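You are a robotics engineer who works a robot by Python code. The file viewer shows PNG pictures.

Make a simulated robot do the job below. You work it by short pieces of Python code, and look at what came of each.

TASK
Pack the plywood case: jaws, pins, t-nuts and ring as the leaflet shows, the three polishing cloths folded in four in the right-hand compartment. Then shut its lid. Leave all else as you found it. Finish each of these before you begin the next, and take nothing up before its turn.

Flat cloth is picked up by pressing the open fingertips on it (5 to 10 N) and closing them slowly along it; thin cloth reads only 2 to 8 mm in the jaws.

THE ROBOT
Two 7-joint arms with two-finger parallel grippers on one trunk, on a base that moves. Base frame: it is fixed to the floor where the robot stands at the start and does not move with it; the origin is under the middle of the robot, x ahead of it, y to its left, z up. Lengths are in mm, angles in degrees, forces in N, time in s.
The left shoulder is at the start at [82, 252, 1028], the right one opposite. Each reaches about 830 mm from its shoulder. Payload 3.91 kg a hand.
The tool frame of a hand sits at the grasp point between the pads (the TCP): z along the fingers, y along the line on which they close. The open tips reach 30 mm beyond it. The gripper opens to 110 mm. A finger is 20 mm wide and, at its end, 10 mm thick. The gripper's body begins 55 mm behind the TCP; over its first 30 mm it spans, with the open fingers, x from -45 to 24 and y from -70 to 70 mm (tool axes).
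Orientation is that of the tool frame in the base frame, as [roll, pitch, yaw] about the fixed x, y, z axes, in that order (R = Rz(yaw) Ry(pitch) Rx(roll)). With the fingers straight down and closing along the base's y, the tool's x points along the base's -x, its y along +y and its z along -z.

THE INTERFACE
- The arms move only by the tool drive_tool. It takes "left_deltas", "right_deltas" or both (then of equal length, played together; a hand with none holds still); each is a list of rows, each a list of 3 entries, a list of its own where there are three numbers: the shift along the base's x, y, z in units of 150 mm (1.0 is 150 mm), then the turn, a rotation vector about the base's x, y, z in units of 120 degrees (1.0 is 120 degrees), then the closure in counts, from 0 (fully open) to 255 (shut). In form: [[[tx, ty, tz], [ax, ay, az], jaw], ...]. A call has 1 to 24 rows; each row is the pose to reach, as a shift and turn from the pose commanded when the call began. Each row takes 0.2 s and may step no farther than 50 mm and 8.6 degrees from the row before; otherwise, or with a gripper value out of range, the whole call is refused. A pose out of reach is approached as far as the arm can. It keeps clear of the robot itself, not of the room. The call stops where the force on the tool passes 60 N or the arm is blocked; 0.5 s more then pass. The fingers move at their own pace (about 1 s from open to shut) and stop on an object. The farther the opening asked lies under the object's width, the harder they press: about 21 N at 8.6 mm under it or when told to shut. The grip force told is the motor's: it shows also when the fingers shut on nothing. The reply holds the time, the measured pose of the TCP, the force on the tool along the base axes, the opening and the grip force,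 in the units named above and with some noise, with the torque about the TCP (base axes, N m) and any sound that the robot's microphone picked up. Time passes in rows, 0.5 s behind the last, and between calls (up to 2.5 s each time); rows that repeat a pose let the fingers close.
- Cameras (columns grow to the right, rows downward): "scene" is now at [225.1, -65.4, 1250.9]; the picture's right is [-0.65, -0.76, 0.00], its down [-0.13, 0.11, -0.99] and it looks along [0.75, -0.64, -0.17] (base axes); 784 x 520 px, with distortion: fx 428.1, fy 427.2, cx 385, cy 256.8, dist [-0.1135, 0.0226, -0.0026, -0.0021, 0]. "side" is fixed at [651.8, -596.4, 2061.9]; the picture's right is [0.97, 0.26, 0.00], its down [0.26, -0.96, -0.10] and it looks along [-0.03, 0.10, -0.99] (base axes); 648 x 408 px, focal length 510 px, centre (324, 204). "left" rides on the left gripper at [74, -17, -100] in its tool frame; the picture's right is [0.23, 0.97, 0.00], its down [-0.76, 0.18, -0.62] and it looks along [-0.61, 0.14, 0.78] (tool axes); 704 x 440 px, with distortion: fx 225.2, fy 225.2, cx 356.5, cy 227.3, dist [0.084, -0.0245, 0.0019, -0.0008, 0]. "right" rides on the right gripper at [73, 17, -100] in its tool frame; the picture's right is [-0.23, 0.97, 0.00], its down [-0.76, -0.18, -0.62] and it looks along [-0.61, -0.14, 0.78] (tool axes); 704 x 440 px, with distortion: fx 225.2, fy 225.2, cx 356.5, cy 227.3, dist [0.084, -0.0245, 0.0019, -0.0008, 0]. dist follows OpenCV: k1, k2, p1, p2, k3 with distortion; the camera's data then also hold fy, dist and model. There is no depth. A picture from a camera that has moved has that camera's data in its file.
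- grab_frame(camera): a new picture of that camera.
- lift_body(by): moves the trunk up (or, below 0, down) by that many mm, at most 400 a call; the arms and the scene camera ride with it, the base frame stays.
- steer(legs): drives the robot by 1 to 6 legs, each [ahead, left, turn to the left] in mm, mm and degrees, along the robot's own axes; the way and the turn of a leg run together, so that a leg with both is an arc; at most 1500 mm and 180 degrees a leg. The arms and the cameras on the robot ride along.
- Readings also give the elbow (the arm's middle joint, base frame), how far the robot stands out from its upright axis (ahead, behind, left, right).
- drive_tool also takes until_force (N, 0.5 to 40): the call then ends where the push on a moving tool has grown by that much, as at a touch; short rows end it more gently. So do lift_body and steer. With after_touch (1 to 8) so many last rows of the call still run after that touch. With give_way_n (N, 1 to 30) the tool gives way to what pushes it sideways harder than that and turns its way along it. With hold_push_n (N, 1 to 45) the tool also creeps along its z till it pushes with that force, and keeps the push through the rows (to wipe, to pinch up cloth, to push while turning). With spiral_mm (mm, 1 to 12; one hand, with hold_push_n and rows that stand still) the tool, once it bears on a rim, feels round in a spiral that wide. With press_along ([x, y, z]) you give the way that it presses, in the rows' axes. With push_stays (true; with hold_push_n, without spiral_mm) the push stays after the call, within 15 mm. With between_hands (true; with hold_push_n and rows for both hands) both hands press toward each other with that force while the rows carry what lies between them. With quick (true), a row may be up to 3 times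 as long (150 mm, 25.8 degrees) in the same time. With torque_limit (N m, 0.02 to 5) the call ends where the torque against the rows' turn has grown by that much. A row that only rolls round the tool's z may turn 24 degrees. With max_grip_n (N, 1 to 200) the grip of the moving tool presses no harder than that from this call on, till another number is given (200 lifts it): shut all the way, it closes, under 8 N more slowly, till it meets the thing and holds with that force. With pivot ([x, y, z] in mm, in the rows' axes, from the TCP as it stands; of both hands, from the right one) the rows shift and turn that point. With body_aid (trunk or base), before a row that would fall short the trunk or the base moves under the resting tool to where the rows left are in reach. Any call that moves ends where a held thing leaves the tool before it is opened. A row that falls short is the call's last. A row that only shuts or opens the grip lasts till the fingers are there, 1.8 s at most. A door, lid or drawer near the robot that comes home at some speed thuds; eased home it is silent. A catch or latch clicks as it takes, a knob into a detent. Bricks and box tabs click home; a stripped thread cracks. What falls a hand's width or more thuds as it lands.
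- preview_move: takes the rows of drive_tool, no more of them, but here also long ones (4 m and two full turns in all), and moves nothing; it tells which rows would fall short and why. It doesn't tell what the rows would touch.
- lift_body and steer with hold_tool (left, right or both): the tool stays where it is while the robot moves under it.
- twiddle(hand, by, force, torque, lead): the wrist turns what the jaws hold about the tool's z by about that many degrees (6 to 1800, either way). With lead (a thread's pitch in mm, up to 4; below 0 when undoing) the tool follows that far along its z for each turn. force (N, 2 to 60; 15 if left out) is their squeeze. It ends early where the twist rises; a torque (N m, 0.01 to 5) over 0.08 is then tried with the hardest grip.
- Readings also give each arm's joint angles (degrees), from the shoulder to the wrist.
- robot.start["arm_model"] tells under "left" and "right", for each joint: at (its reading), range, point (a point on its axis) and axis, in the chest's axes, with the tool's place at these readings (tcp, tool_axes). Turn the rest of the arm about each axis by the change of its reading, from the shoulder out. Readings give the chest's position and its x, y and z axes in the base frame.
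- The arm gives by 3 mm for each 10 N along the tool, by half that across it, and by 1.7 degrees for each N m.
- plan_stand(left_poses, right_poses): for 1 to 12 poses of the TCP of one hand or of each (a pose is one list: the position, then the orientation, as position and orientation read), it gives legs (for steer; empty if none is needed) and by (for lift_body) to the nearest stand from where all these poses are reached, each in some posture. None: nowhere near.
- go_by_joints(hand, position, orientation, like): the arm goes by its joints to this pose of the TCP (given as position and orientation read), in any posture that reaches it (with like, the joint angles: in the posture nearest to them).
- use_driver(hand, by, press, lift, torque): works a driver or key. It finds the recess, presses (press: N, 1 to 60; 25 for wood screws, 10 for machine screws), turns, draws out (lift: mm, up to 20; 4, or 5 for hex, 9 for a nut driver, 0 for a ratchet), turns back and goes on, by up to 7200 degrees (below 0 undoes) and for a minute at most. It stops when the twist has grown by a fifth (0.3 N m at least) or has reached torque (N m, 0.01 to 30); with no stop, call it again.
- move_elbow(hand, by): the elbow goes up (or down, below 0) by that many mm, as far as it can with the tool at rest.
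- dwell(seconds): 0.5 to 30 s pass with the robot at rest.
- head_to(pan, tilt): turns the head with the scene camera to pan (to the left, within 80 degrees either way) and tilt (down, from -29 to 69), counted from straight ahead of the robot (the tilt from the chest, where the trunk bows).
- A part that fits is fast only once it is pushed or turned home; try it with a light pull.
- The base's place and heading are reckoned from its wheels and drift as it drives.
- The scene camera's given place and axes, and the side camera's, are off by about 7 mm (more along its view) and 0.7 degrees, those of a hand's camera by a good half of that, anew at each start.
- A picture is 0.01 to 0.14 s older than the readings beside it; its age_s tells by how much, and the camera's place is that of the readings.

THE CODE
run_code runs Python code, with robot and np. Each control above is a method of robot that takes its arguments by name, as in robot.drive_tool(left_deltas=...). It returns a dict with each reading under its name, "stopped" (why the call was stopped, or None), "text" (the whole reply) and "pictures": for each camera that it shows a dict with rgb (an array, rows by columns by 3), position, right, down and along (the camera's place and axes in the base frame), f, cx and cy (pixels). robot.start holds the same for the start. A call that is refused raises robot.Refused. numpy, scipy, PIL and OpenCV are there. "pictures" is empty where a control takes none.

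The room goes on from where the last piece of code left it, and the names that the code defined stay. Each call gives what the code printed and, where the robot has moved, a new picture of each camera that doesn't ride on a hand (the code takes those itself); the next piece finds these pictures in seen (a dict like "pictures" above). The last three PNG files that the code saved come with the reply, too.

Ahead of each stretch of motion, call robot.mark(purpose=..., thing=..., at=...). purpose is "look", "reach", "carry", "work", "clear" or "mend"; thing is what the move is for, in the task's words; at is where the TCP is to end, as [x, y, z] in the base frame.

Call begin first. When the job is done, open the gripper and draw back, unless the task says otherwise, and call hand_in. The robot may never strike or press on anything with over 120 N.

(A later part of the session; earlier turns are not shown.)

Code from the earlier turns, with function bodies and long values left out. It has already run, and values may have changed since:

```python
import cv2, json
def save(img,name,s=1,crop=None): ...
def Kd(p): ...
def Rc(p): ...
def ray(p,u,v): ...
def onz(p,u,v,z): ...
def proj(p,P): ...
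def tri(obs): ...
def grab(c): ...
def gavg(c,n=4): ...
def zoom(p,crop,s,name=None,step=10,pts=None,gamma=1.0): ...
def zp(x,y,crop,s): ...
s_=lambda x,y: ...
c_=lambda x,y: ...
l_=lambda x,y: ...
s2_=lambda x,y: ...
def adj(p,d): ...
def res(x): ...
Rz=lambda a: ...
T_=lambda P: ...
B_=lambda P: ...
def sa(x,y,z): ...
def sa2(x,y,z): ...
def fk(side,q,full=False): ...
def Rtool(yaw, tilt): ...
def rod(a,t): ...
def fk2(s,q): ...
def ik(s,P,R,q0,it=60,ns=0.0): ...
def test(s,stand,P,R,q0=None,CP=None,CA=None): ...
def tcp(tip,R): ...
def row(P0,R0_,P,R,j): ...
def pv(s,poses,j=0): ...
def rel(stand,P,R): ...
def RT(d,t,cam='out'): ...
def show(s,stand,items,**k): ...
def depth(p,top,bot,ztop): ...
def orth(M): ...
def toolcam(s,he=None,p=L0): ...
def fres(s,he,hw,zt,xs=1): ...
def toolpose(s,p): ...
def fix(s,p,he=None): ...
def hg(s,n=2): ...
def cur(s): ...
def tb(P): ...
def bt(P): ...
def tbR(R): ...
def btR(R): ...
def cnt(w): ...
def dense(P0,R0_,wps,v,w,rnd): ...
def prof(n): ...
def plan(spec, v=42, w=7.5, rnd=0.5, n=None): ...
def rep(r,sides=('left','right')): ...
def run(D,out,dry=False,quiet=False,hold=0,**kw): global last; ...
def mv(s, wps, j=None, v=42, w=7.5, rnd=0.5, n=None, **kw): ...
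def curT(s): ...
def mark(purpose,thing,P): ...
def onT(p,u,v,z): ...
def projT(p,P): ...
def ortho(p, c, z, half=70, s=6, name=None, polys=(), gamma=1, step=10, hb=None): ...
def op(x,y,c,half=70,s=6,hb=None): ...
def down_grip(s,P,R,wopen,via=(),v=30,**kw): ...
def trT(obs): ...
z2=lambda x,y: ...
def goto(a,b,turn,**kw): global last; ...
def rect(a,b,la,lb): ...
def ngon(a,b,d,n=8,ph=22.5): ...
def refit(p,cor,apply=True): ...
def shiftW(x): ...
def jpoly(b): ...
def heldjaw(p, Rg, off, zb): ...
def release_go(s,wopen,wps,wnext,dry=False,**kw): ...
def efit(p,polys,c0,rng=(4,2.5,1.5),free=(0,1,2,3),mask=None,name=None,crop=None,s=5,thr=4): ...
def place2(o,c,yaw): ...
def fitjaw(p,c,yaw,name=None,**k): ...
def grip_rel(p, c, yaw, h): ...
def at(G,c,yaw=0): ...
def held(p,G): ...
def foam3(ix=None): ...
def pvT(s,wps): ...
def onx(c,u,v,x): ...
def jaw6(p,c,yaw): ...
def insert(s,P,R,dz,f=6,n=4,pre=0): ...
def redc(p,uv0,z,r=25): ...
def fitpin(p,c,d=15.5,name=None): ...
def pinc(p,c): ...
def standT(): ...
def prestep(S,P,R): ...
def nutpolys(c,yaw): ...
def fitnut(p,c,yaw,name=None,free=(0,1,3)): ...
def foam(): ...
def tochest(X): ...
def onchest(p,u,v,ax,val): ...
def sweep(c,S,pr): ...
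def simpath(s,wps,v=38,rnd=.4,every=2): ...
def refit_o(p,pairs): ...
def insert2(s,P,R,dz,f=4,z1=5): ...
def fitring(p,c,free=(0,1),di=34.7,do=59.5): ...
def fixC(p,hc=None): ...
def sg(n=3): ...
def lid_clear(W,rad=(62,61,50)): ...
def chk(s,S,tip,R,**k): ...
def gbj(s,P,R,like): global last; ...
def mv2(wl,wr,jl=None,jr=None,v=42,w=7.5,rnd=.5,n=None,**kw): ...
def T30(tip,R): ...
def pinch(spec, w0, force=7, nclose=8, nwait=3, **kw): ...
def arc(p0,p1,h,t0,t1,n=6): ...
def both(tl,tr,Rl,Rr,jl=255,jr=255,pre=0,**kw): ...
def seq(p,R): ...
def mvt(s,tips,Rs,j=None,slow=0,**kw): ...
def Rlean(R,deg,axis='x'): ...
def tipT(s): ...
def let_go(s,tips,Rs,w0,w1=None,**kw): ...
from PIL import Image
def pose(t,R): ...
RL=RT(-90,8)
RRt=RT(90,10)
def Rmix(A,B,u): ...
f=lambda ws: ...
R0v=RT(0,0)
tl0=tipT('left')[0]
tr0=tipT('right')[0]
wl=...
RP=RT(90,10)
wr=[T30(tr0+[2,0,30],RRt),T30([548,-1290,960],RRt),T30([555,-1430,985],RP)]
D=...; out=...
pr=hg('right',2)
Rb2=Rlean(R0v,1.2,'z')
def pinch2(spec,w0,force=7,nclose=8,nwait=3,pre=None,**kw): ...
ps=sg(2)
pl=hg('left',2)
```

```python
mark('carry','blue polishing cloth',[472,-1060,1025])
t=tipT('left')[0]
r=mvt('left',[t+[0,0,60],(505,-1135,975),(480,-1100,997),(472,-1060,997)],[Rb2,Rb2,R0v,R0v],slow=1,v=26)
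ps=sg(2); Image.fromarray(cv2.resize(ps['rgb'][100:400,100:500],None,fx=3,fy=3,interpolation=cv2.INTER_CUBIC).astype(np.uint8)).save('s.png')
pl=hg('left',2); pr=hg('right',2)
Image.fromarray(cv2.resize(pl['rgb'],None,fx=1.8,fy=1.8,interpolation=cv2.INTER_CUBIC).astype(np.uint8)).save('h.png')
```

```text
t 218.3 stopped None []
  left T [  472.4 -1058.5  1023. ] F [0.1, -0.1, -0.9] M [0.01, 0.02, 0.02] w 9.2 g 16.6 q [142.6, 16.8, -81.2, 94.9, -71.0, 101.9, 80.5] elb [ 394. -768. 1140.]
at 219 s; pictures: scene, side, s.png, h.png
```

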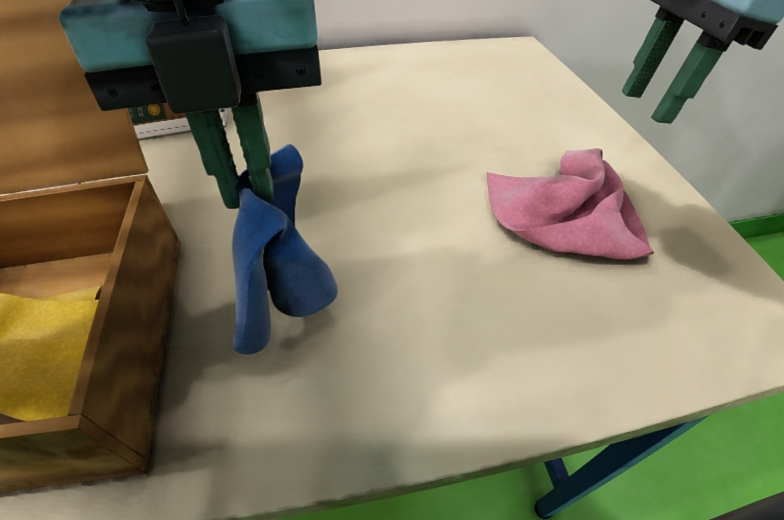

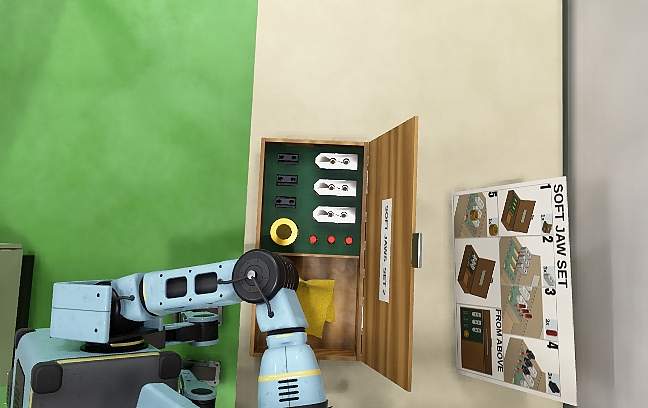

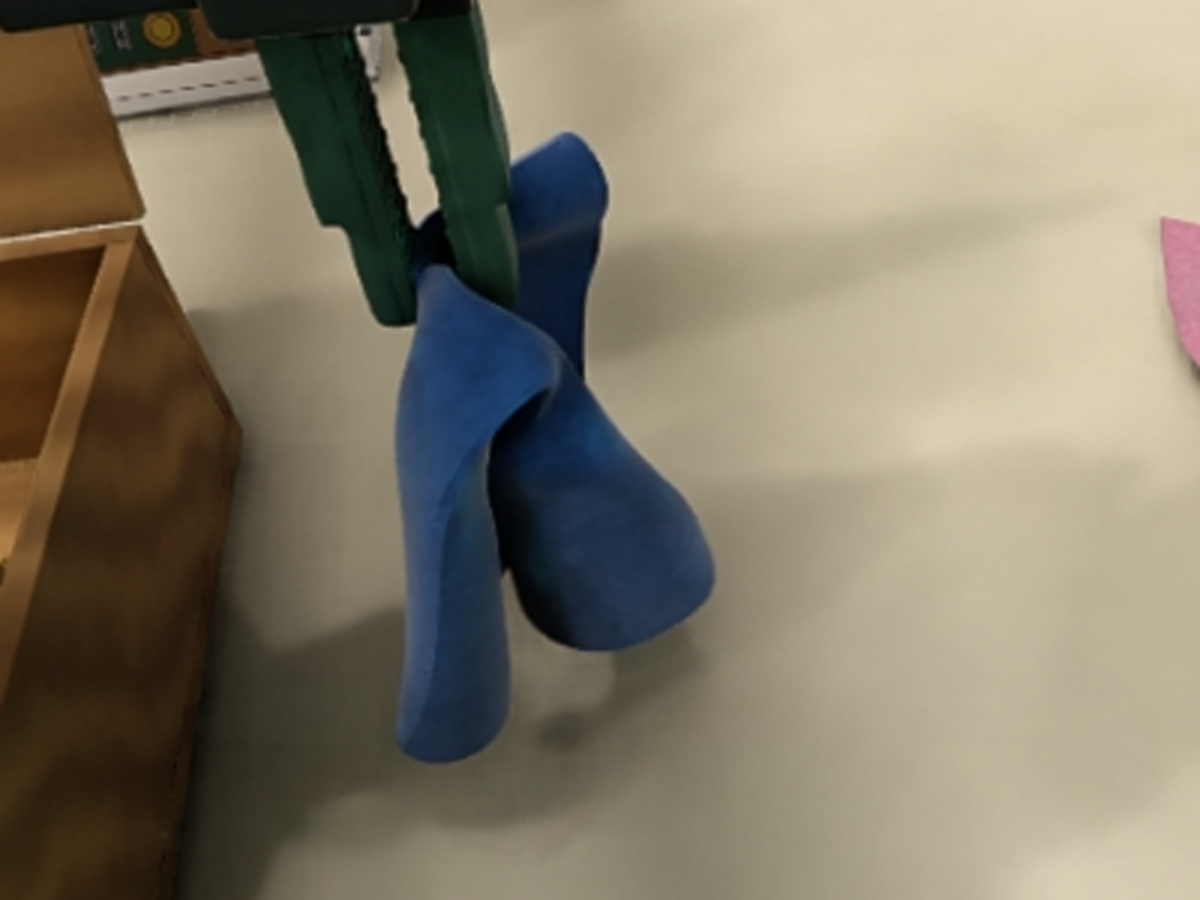

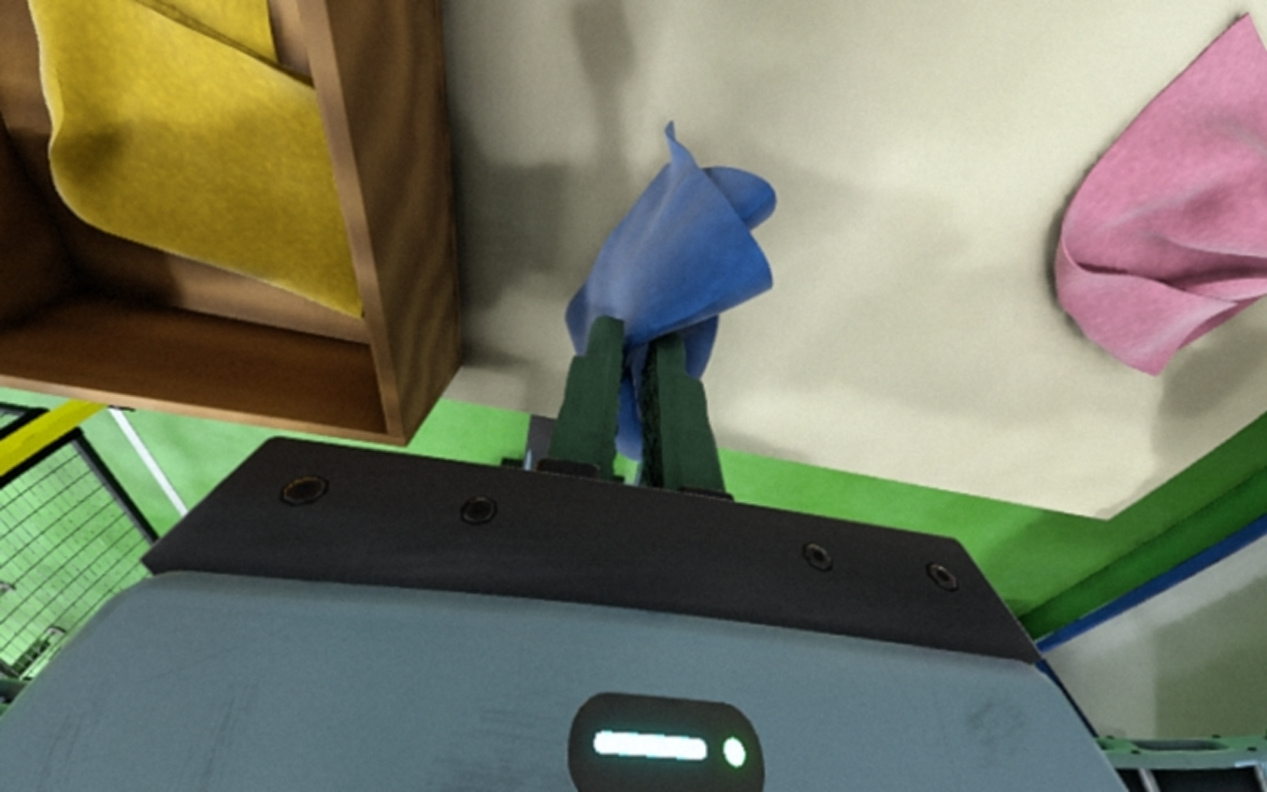

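```python
mark('carry','blue polishing cloth',[465,-803,926])
tips=[(470,-1000,985),(466,-935,975),(465,-890,958),(465,-855,932),(465,-825,908),(465,-803,896)]
Rs=[Rlean(R0v,d) for d in (0,-3,-6,-9,-11,-12)]
r=mvt('left',tips,Rs,v=22)
ps=sg(2); Image.fromarray(cv2.resize(ps['rgb'][150:500,0:350],None,fx=3,fy=3,interpolation=cv2.INTER_CUBIC).astype(np.uint8)).save('s.png')
pl=hg('left',2)
Image.fromarray(cv2.resize(pl['rgb'],None,fx=1.8,fy=1.8,interpolation=cv2.INTER_CUBIC).astype(np.uint8)).save('h.png')
ortho(pl,(467,-840),880,120,4,'o2.png',step=10,hb=130); print(tipT('left')[0])
```

```text
t 222.5 stopped None []
  left T [ 465.2 -796.2  924.7] F [0.1, -0.2, -0.7] M [-0.02, 0.01, 0.03] w 9.5 g 16.2 q [130.3, 65.3, -83.5, 114.6, -74.8, 91.2, 49.5] elb [ 245. -549. 1054.]
[ 464.86954294 -803.4210916   895.87858829]
at 222 s; pictures: scene, side, s.png, h.png, o2.png
```

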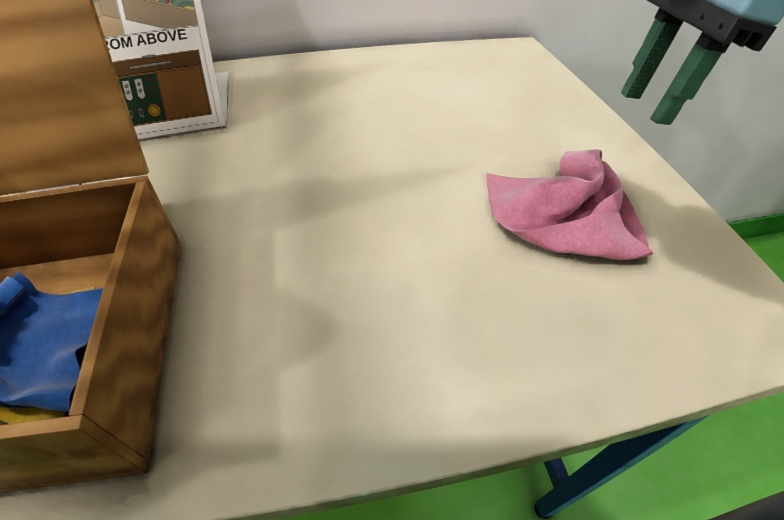

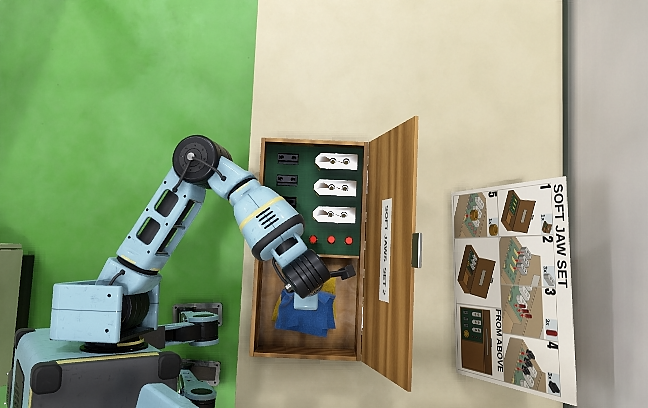

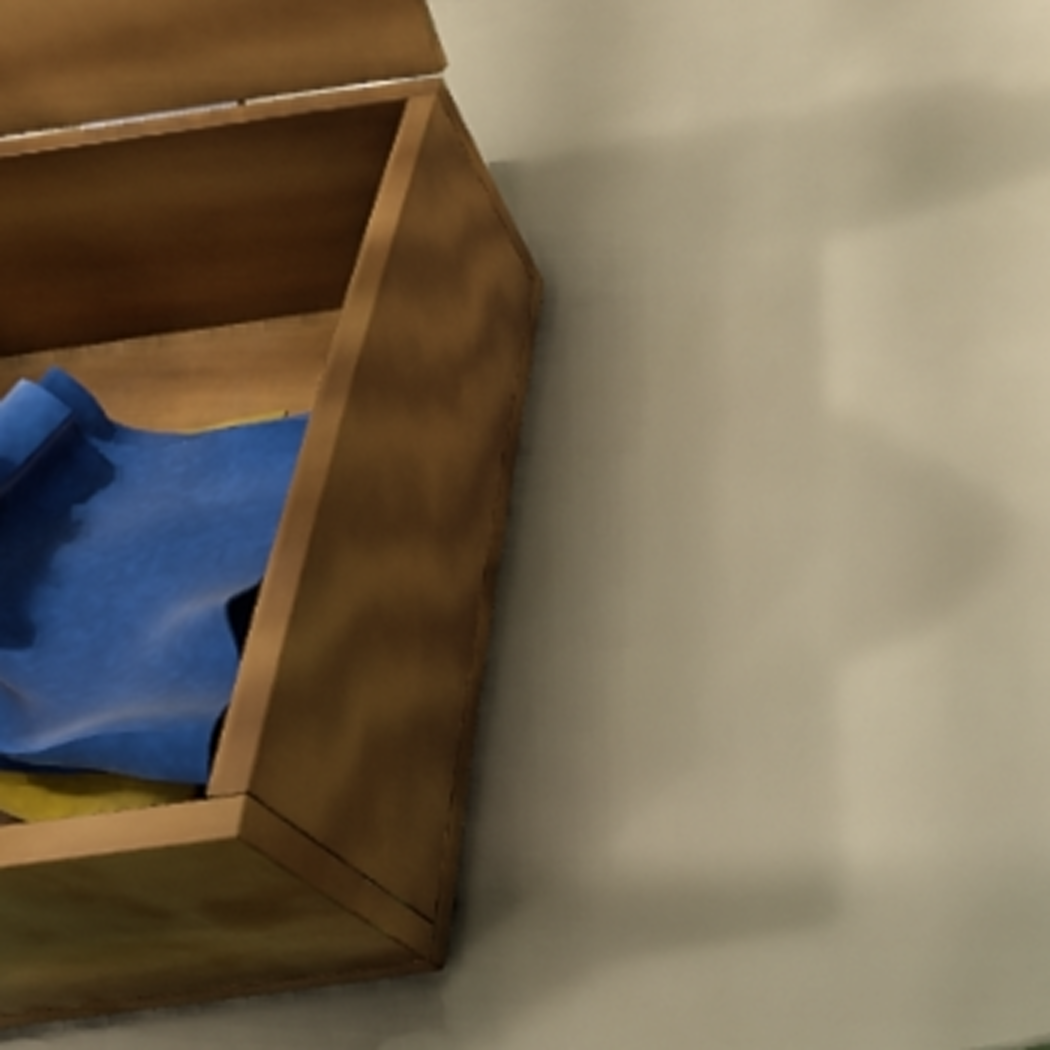

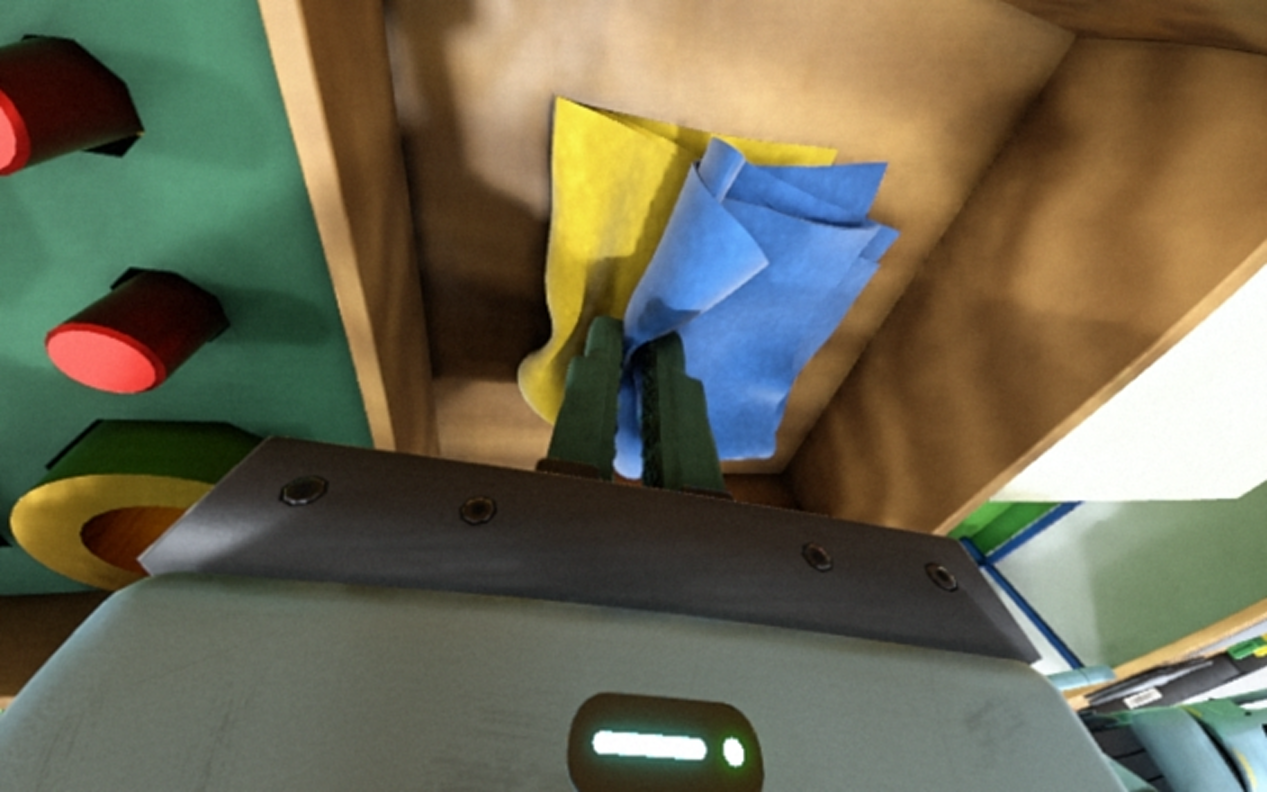

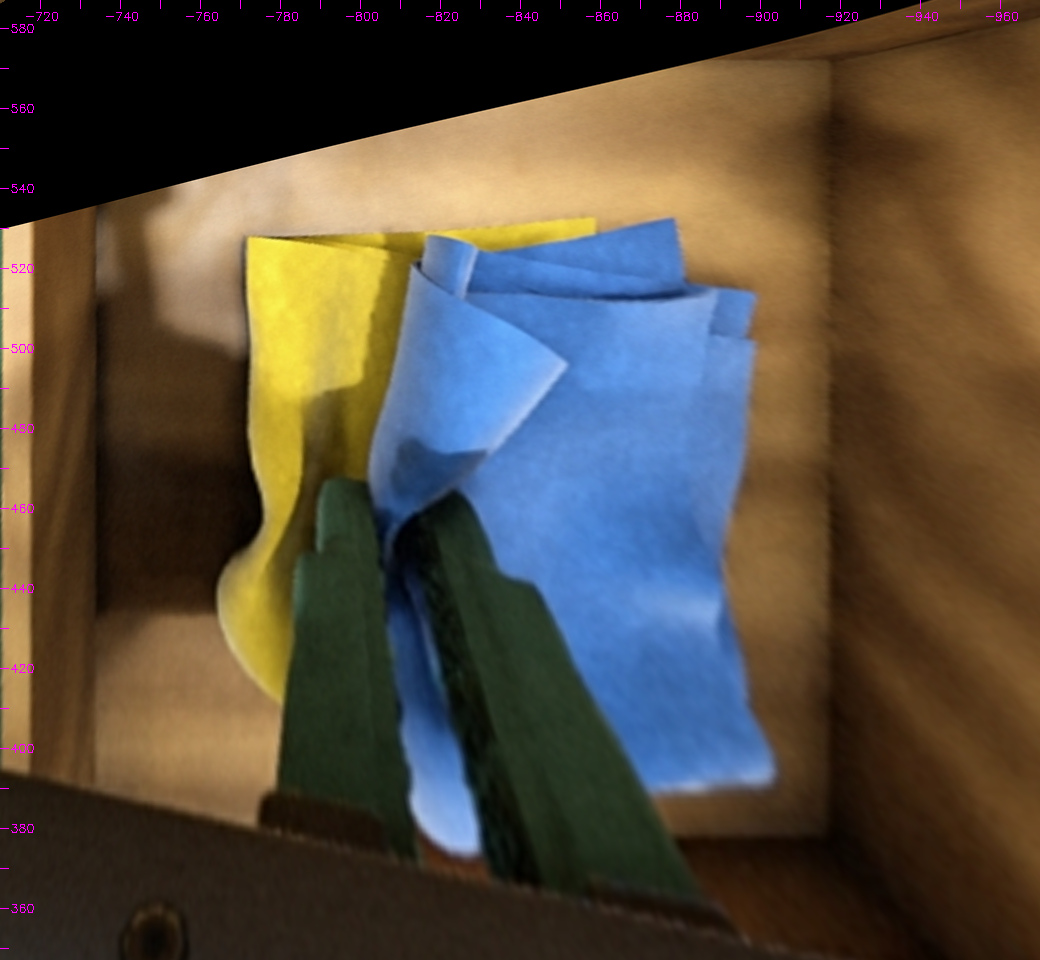

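```python
mark('clear','blue polishing cloth',[470,-775,935])
t=tipT('left')[0]; Rr_=Rlean(R0v,-12)
r=let_go('left',[t+[2,10,-2],t+[5,22,3],t+[5,25,14]],[Rr_,Rr_,Rlean(R0v,-10)],30,30,v=14)
pl=hg('left',2)
Image.fromarray(cv2.resize(pl['rgb'],None,fx=1.8,fy=1.8,interpolation=cv2.INTER_CUBIC).astype(np.uint8)).save('h.png')
ortho(pl,(467,-840),880,120,4,'o2.png',step=10,hb=130); print(tipT('left')[0])
```

```text
t 224.0 stopped None []
  left T [ 470.  -771.2  938.9] F [0.1, -0.1, -0.7] M [0.0, 0.02, 0.0] w 30.4 g 0.0 q [131.3, 66.9, -82.3, 112.2, -74.8, 94.4, 46.3] elb [ 237. -545. 1057.]
[ 469.81928856 -777.60207254  909.89602294]
at 224 s; pictures: scene, side, h.png, o2.png
```

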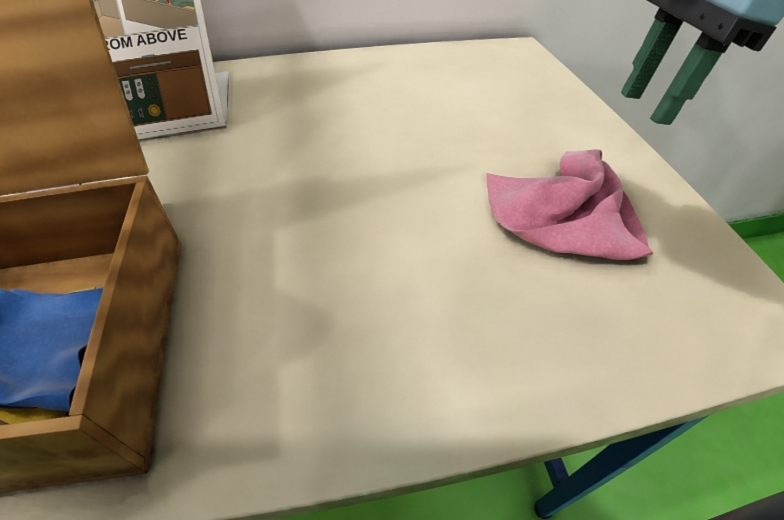

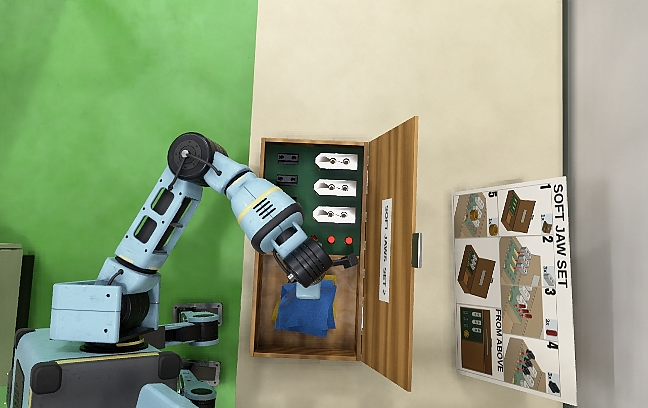

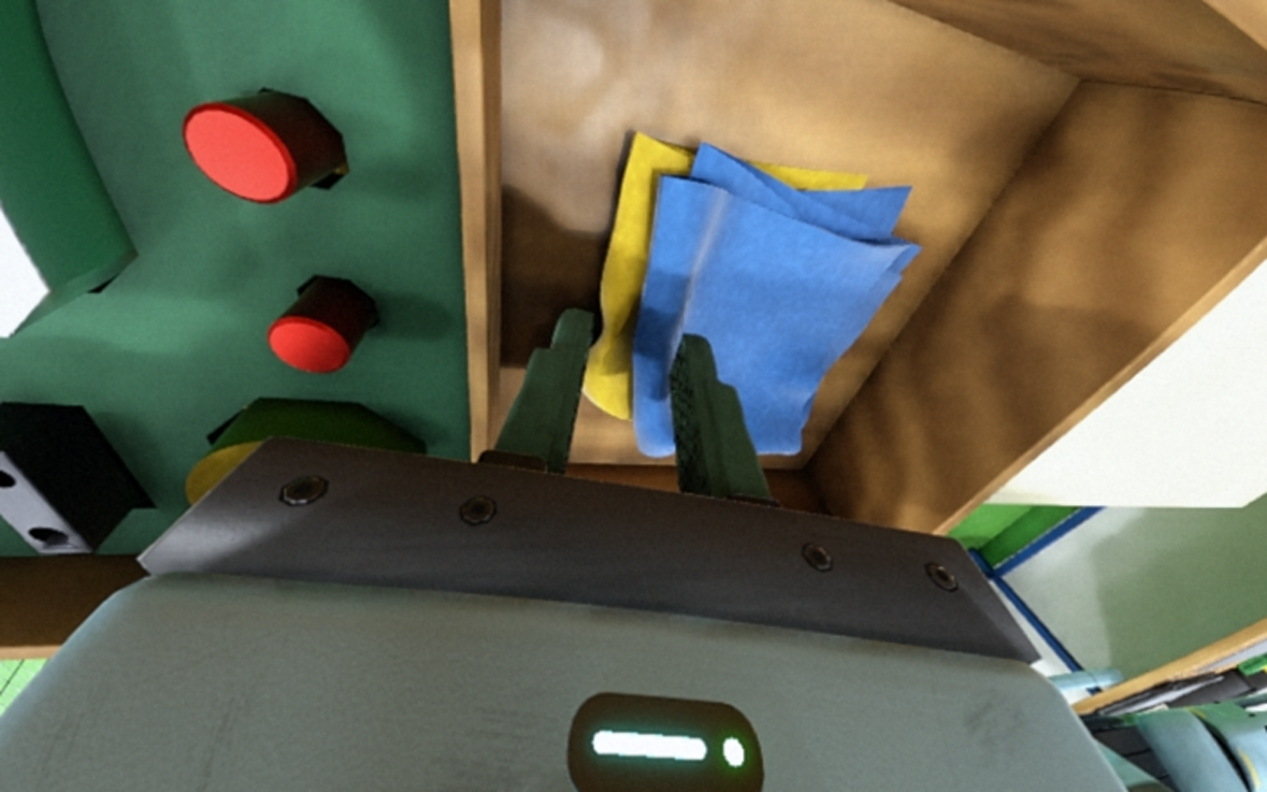

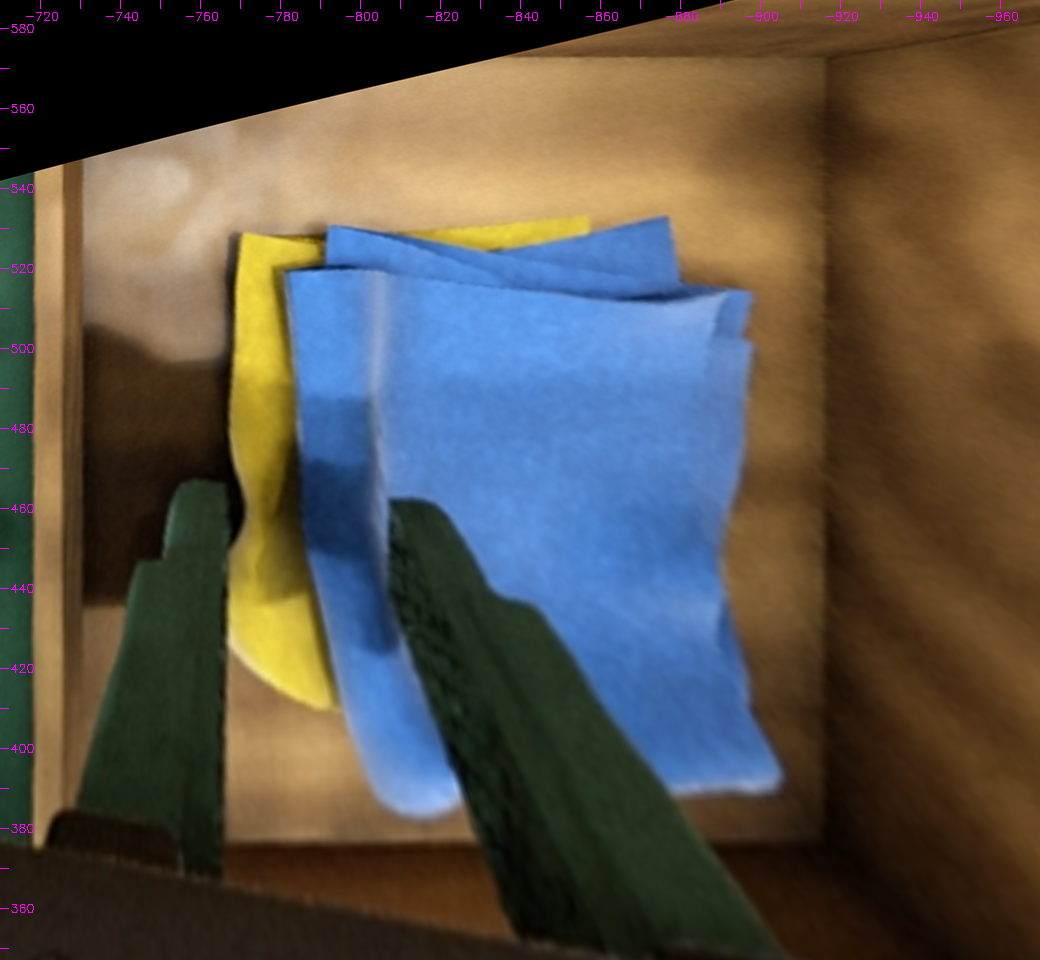

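```python
ps=sg(6); pr=hg('right',6)
def up(im,s): return cv2.resize(im.astype(np.float32),None,fx=s,fy=s,interpolation=cv2.INTER_CUBIC)
def enh(im,lo=None,hi=None):
    g=im.astype(np.float32); g=g+1.0*(g-cv2.GaussianBlur(g,(0,0),6)); return np.clip(g,0,255).astype(np.uint8)
Image.fromarray(enh(up(ps['rgb'][135:280,470:670],6))).save('s.png')
Image.fromarray(enh(up(pr['rgb'][0:200,255:460],6))).save('h.png')
a=ortho(ps,(570,-1390),870,130,2.4,step=20,hb=130); b=ortho(pr,(570,-1390),870,130,2.4,step=20,hb=130)
Image.fromarray(np.hstack([a,b])).save('o.png')
```

```text
at 224 s; pictures: s.png, h.png, o.png
```

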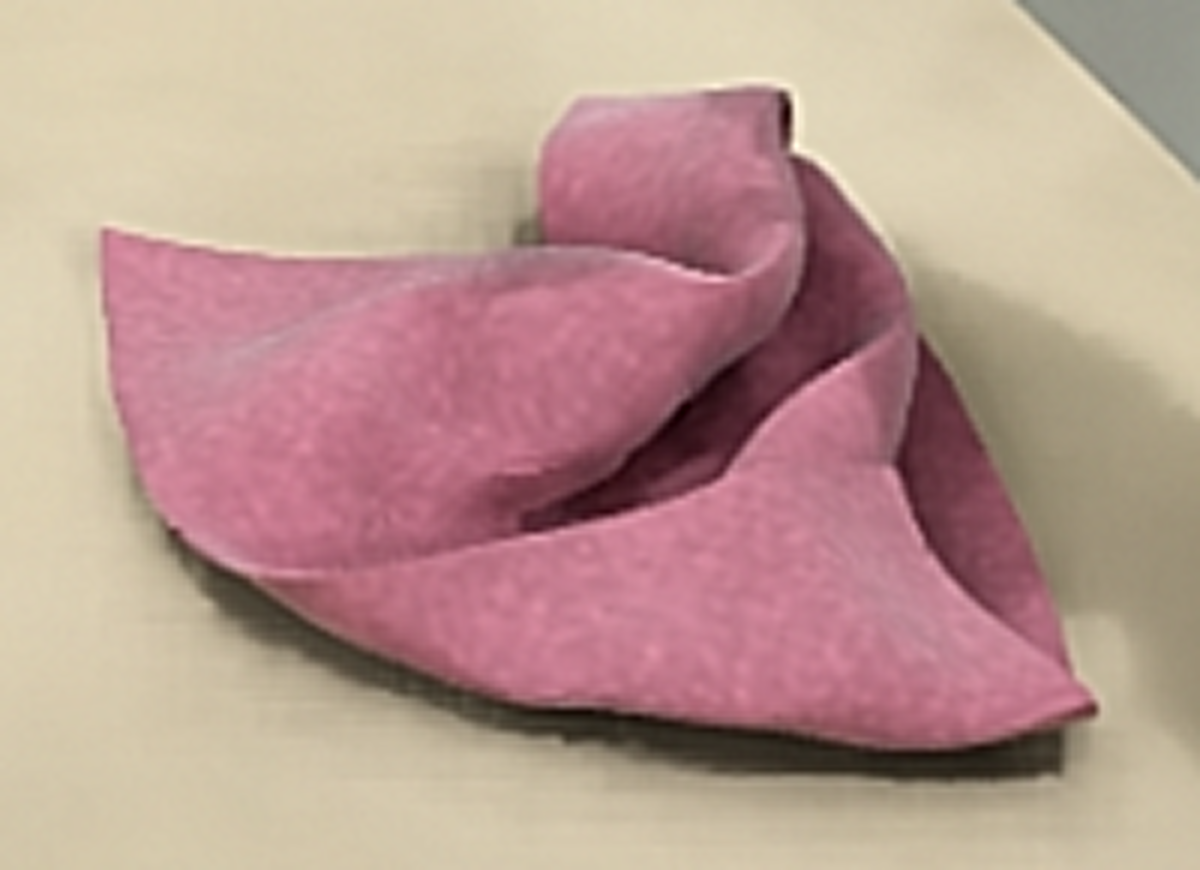

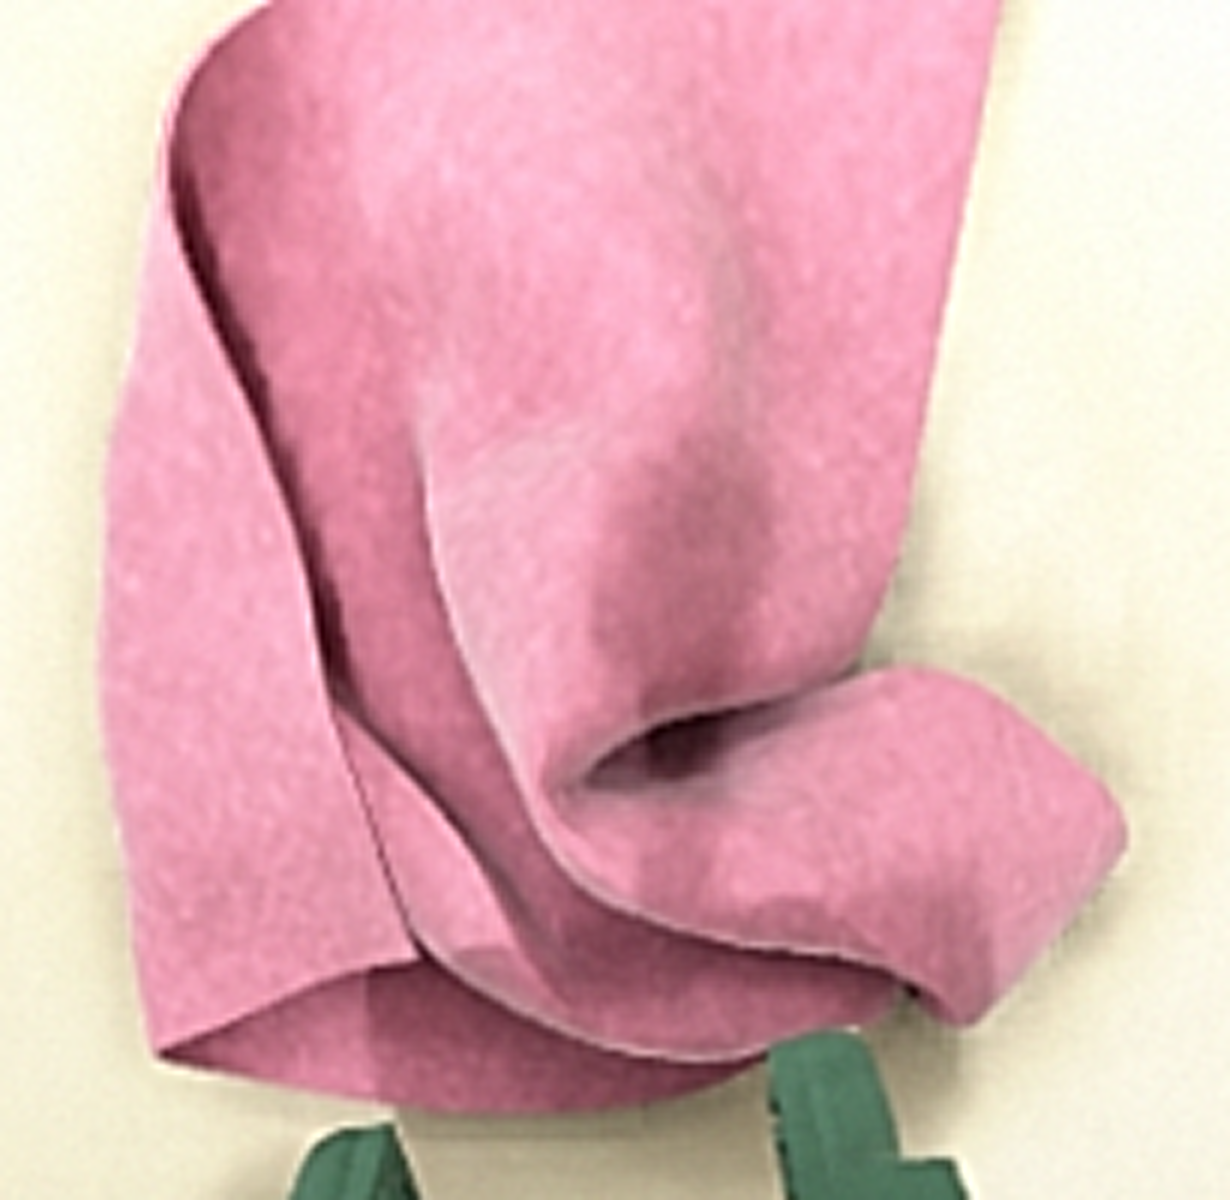

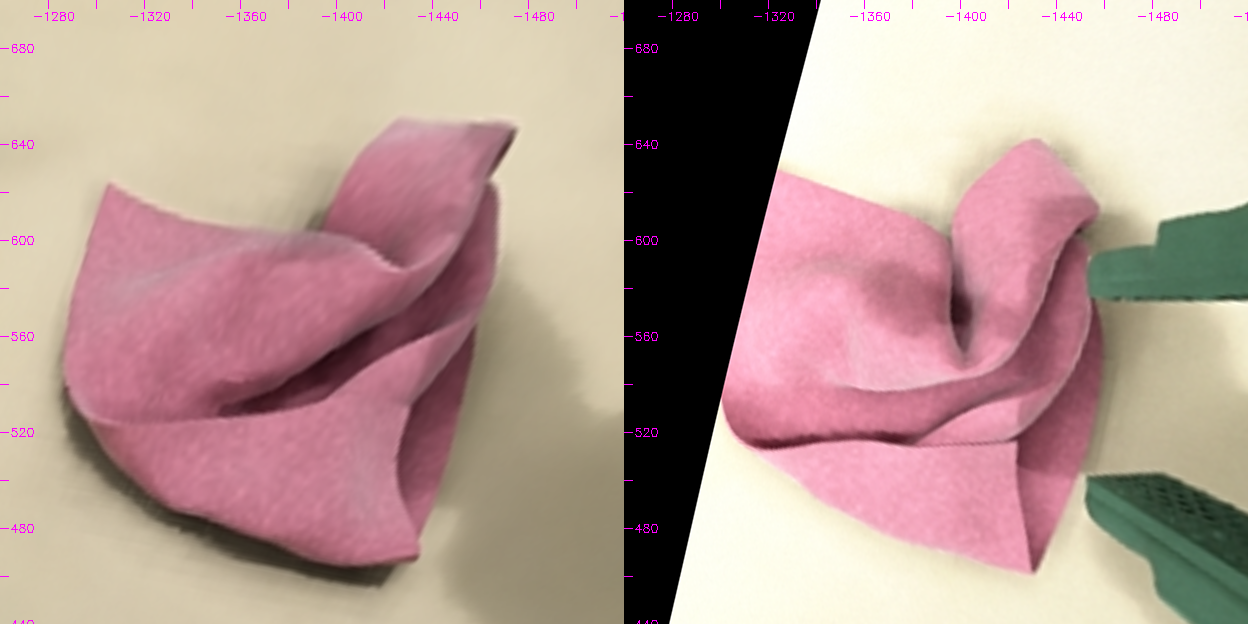

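```python
S=lambda x,y:(470+(x+.5)/6-.5,135+(y+.5)/6-.5); H=lambda x,y:(255+(x+.5)/6-.5,(y+.5)/6-.5)
def rayT(p,uv):
    A=onT(p,uv[0],uv[1],853.); B=onT(p,uv[0],uv[1],953.); return np.array(A[:3] if len(A)>2 else [*A,853]),np.array(B[:3] if len(B)>2 else [*B,953])
def match(p1,pts1,p2,pl2):
    pl2=np.array(pl2,float); d=np.r_[0,np.cumsum(np.linalg.norm(np.diff(pl2,axis=0),axis=1))]; t=np.linspace(0,d[-1],600)
    C=np.c_[np.interp(t,d,pl2[:,0]),np.interp(t,d,pl2[:,1])]; res=[]
    for uv in pts1:
        A,B=rayT(p1,uv); zs=np.linspace(0,.8,161); P=A+(B-A)*zs[:,None]
        q=np.array([projT(p2,x) for x in P]).reshape(-1,2)
        dd=np.linalg.norm(q[:,None]-C[None],axis=2).min(1); i=dd.argmin(); res.append(P[i]); print(P[i].round(1),round(dd[i],2))
    return np.array(res)
eH=[H(*x) for x in [(172,140),(180,220),(215,330),(265,440),(300,560),(325,680),(355,790),(390,890),(420,958)]]
print('flap edge'); E=match(ps,[S(*x) for x in [(250,575),(330,573),(420,558),(520,535),(620,513),(725,477)]],pr,eH)
print('B'); match(ps,[S(895,465)],pr,[H(420,958),H(420.1,958)])
print('tip'); match(ps,[S(1098,708)],pr,[H(157,1053),H(157.1,1053)])
print('ridge1'); match(ps,[S(*x) for x in [(735,460),(760,420),(800,385),(860,345)]],pr,[H(*x) for x in [(335,700),(400,765),(460,840),(520,940),(570,1010)]])
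print('ridge2'); match(ps,[S(*x) for x in [(560,490),(620,440),(690,370),(760,300)]],pr,[H(*x) for x in [(425,480),(450,620),(500,750),(560,870),(700,935)]])
print(onT(ps,*S(103,228),855))
st=robot.start['pictures']['scene']; Image.fromarray(st['rgb']).resize((1176,780)).save('st.png')
Image.fromarray(pr['rgb'].astype(np.uint8)).resize((1056,660)).save('h.png')
print({k:[j['range'] for j in v['joints']] if 'joints' in v else None for k,v in robot.start['arm_model'].items()})
```

```text
flap edge
[  530.2 -1300.4   864.5] 23.47
[  520.  -1309.2   873.5] 5.5
[  515.6 -1322.8   879. ] 0.11
[  517.8 -1343.    879. ] 0.1
[  518.3 -1362.4   880.5] 0.14
[  518.  -1380.9   886.5] 0.23
B
[  520.4 -1420.    881. ] 2.32
tip
[  463.8 -1429.2   875. ] 0.16
ridge1
[  521.7 -1385.    886.5] 0.07
[  526.8 -1391.4   890.5] 0.09
[  532.7 -1402.5   892. ] 0.06
[  538. -1417.   895.] 0.16
ridge2
[  537.9 -1364.8   867.5] 0.19
[  538.5 -1373.8   878. ] 0.08
[  542.  -1385.7   890. ] 0.15
[  545.9 -1397.9   901.5] 0.03
[  641.8307261  -1314.87946453   855.        ]
{'left': None, 'right': None}
at 224 s; pictures: st.png, h.png
```

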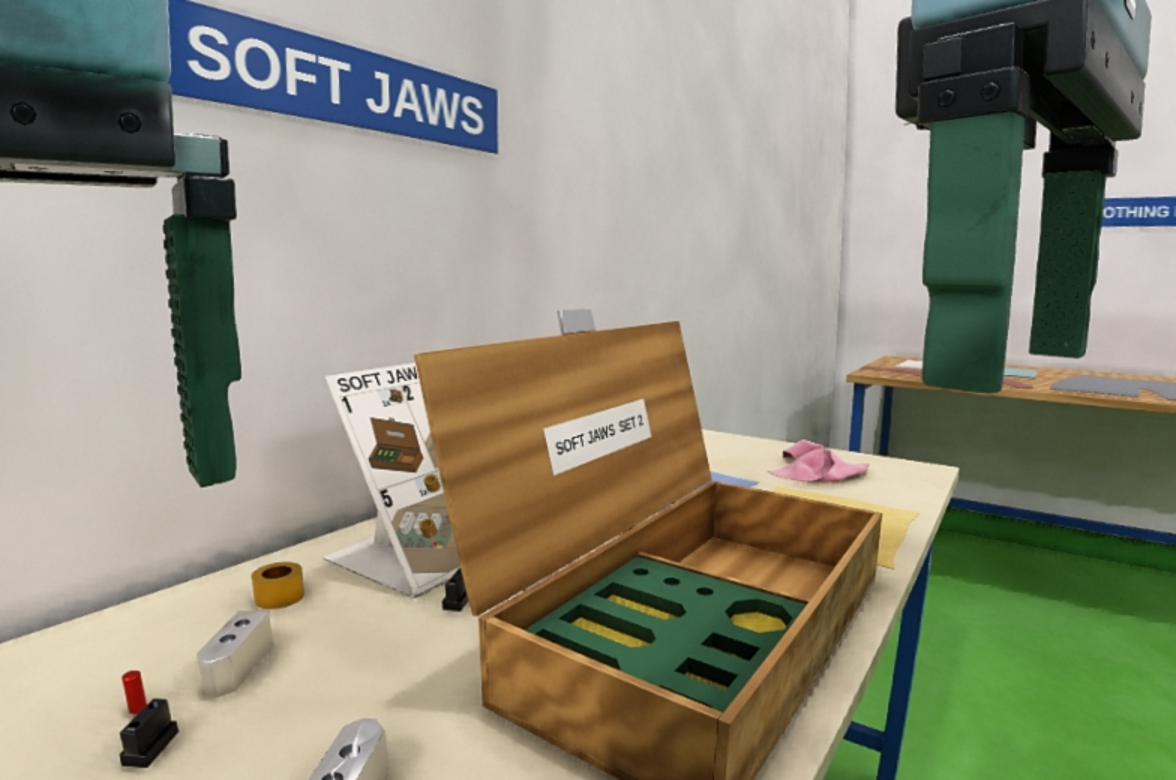

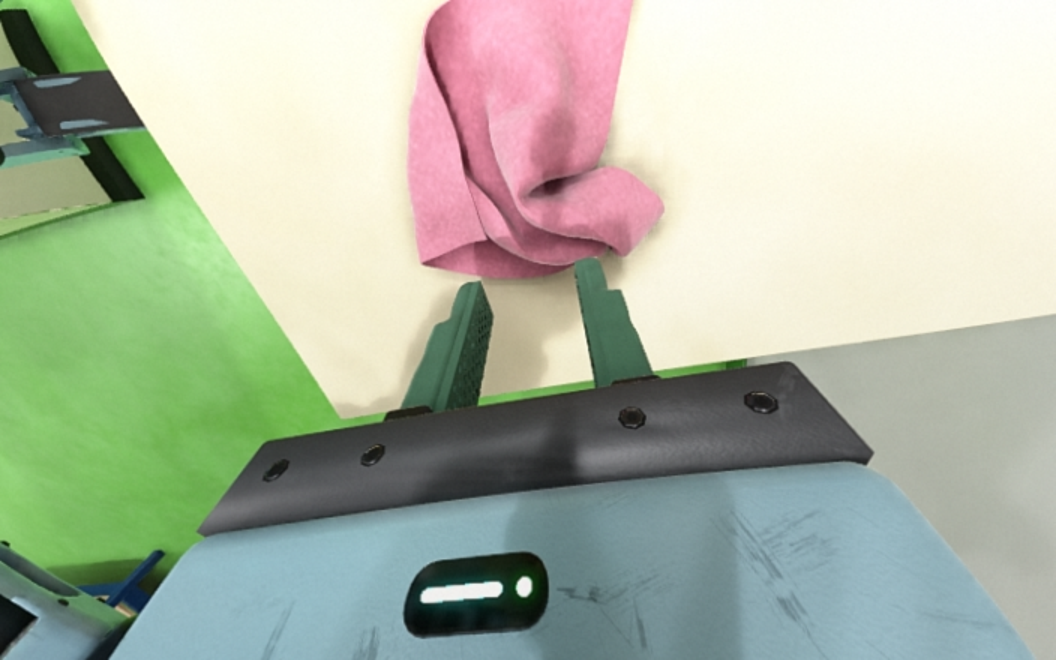

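```python
print(robot.start['arm_model']['left']['range'],robot.start['arm_model']['right']['range'])
def ck(s,S,tip,R,q7=0):
    q,e,m,W=test(s,S,np.array(tip,float)-30*R[:,2],R,q0=[130,20,-85,90,-85,90,q7]); print(s,tip,'err',round(e),'marg',round(m),q.round(0),'elb',W[3].round(0),'wr',W[5].round(0),lid_clear(W)); return q
S1=(55,-1285,0)
RB=Rlean(RT(0,0),52)
RAo=Rlean(RT(0,0),-13,'z'); RAi=Rlean(RT(0,0),167,'z')
print('A out'); ck('left',S1,(612,-1325,858),RAo,80)
print('A in'); ck('left',S1,(612,-1325,858),RAi,-100)
RLo=Rlean(RT(0,0),90,'z'); 
for nm,R,q7 in(('out',Rlean(RLo,-15),170),('in',RT(-90,15),0)):
    print(nm)
    for tip in[(640,-1190,1120),(520,-1190,980),(420,-1190,870),(600,-1190,870)]: ck('left',S1,tip,R,q7)
print('B')
for tip in[(500,-1398,878),(640,-1385,1125),(520,-1385,985),(420,-1385,878),(620,-1385,878)]: ck('right',S1,tip,RB,80)
print('case'); ck('left',S1,(465,-803,905),Rlean(R0v,-12),50); ck('left',S1,(470,-1000,990),R0v,50)
```

```text
[[-66.0, 170.0], [-23.0, 147.0], [-147.0, 147.0], [2.0, 144.0], [-164.0, 164.0], [-115.0, 115.0], [-172.0, 172.0]] [[-66.0, 170.0], [-23.0, 147.0], [-147.0, 147.0], [2.0, 144.0], [-164.0, 164.0], [-115.0, 115.0], [-172.0, 172.0]]
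A out
left (612, -1325, 858) err 0 marg 25 [133.   2. -95.  70. -80.  89.  55.] elb [  467. -1052.  1078.] wr [  612. -1325.  1078.] [123, 124, 325]
A in
left (612, -1325, 858) err 0 marg 25 [ 132.    2.  -94.   70.  -81.   90. -125.] elb [  468. -1052.  1074.] wr [  612. -1325.  1078.] [121, 122, 325]
out
left (640, -1190, 1120) err 0 marg 11 [155.  17. -90.  55. -58. 104. 136.] elb [ 418. -967. 1198.] wr [  640. -1133.  1332.] [172, 123, 168]
left (520, -1190, 980) err 0 marg 10 [147.  37. -89. 107. -64.  84. 162.] elb [ 398. -855. 1138.] wr [  520. -1133.  1192.] [175, 128, 177]
left (420, -1190, 870) err 0 marg 0 [ 166.   36. -123.  134.  -66.   49.  172.] elb [ 359. -857. 1206.] wr [  420. -1133.  1082.] [230, 187, 221]
left (600, -1190, 870) err 0 marg 20 [132.  33. -91.  95. -76.  79. 152.] elb [ 430. -876. 1066.] wr [  600. -1133.  1082.] [124, 59, 135]
in
left (640, -1190, 1120) err 0 marg 10 [153.  17. -85.  55. -62. 105. -43.] elb [ 423. -967. 1189.] wr [  640. -1133.  1332.] [165, 119, 168]
left (520, -1190, 980) err 0 marg 24 [138.  37. -78. 107. -69.  91. -15.] elb [ 412. -858. 1103.] wr [  520. -1133.  1192.] [151, 118, 177]
left (420, -1190, 870) err 0 marg 10 [126.  43. -81. 134. -82.  82.   2.] elb [ 401. -828. 1042.] wr [  420. -1133.  1082.] [146, 144, 221]
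left (600, -1190, 870) err 0 marg 32 [127.  33. -85.  95. -80.  83. -28.] elb [ 432. -877. 1047.] wr [  600. -1133.  1082.] [117, 56, 135]
B
right (500, -1398, 878) err 0 marg 22 [100.  60. -63. 122. -68.  57.  52.] elb [  314. -1813.   962.] wr [  500. -1571.  1014.] [684, 628, 492]
right (640, -1385, 1125) err 0 marg 30 [134.  34. -63.  72. -54.  85.  50.] elb [  423. -1699.  1092.] wr [  640. -1558.  1261.] [679, 583, 472]
right (520, -1385, 985) err 0 marg 29 [113.  54. -59. 115. -62.  67.  60.] elb [  354. -1790.  1001.] wr [  520. -1558.  1121.] [684, 614, 480]
right (420, -1385, 878) err 0 marg 5 [ 97.  66. -63. 139. -75.  51.  63.] elb [  283. -1831.   968.] wr [  420. -1558.  1014.] [684, 639, 499]
right (620, -1385, 878) err 0 marg 51 [107.  45. -67.  93. -64.  64.  40.] elb [  385. -1751.   962.] wr [  620. -1558.  1014.] [684, 591, 472]
case
left (465, -803, 905) err 0 marg 13 [108.  89. -57. 105. -74. 102.  20.] elb [ 174. -701. 1035.] wr [ 465. -757. 1120.] [364, 163, 89]
left (470, -1000, 990) err 0 marg 6 [145.  61. -81. 118. -67. 109.  62.] elb [ 313. -758. 1101.] wr [  470. -1000.  1210.] [247, 152, 115]
at 224 s; pictures: none, as the robot has not moved
```

```python
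tl0=tipT('left')[0]; Rl0=curT('left')[1]
wl=[T30(tl0+[0,0,50],Rl0),T30([470,-820,995],Rlean(R0v,-5)),T30([505,-985,990],R0v),T30([562,-1120,940],RAo)]
wr=[T30([455,-1262,948],RB)]
D,out=plan({'left':(f(wl),cnt(40)),'right':(f(wr),cnt(26))},42,7.5,.5)
r=run(D,out,dry=True)
simpath('left',wl,every=2)
```

```text
16 rows: every row is in reach
0 [ 470. -772.  947.] 0 [131.  66. -80. 112. -74.  96.  47.] elb [ 239. -546. 1057.] cam [ 543. -737. 1043.] [306, 150, 88]
2 [ 470. -787. 1000.] 0 [137.  62. -79. 109. -71. 102.  51.] elb [ 258. -560. 1081.] cam [ 543. -754. 1097.] [294, 159, 102]
4 [ 477. -851. 1024.] 0 [144.  50. -83. 107. -69. 103.  60.] elb [ 304. -602. 1116.] cam [ 551. -827. 1123.] [260, 150, 101]
6 [ 492. -924. 1022.] 0 [145.  38. -87. 102. -69. 100.  66.] elb [ 345. -658. 1137.] cam [ 566. -904. 1122.] [225, 131, 86]
8 [ 510. -996. 1015.] 0 [146.  25. -89.  94. -70.  99.  68.] elb [ 376. -723. 1149.] cam [ 584. -980. 1116.] [198, 111, 76]
10 [  537. -1061.   992.] 0 [143.  13. -91.  82. -72.  96.  61.] elb [ 398. -789. 1141.] cam [  612. -1054.  1092.] [175, 89, 90]
12 [  559. -1113.   972.] 0 [141.   3. -92.  70. -74.  95.  53.] elb [ 406. -847. 1130.] cam [  635. -1112.  1073.] [164, 92, 124]
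13 [  562. -1120.   970.] 0 [141.   2. -93.  68. -74.  94.  52.] elb [ 407. -855. 1128.] cam [  638. -1120.  1070.] [164, 94, 129]
at 224 s; pictures: scene, side
```

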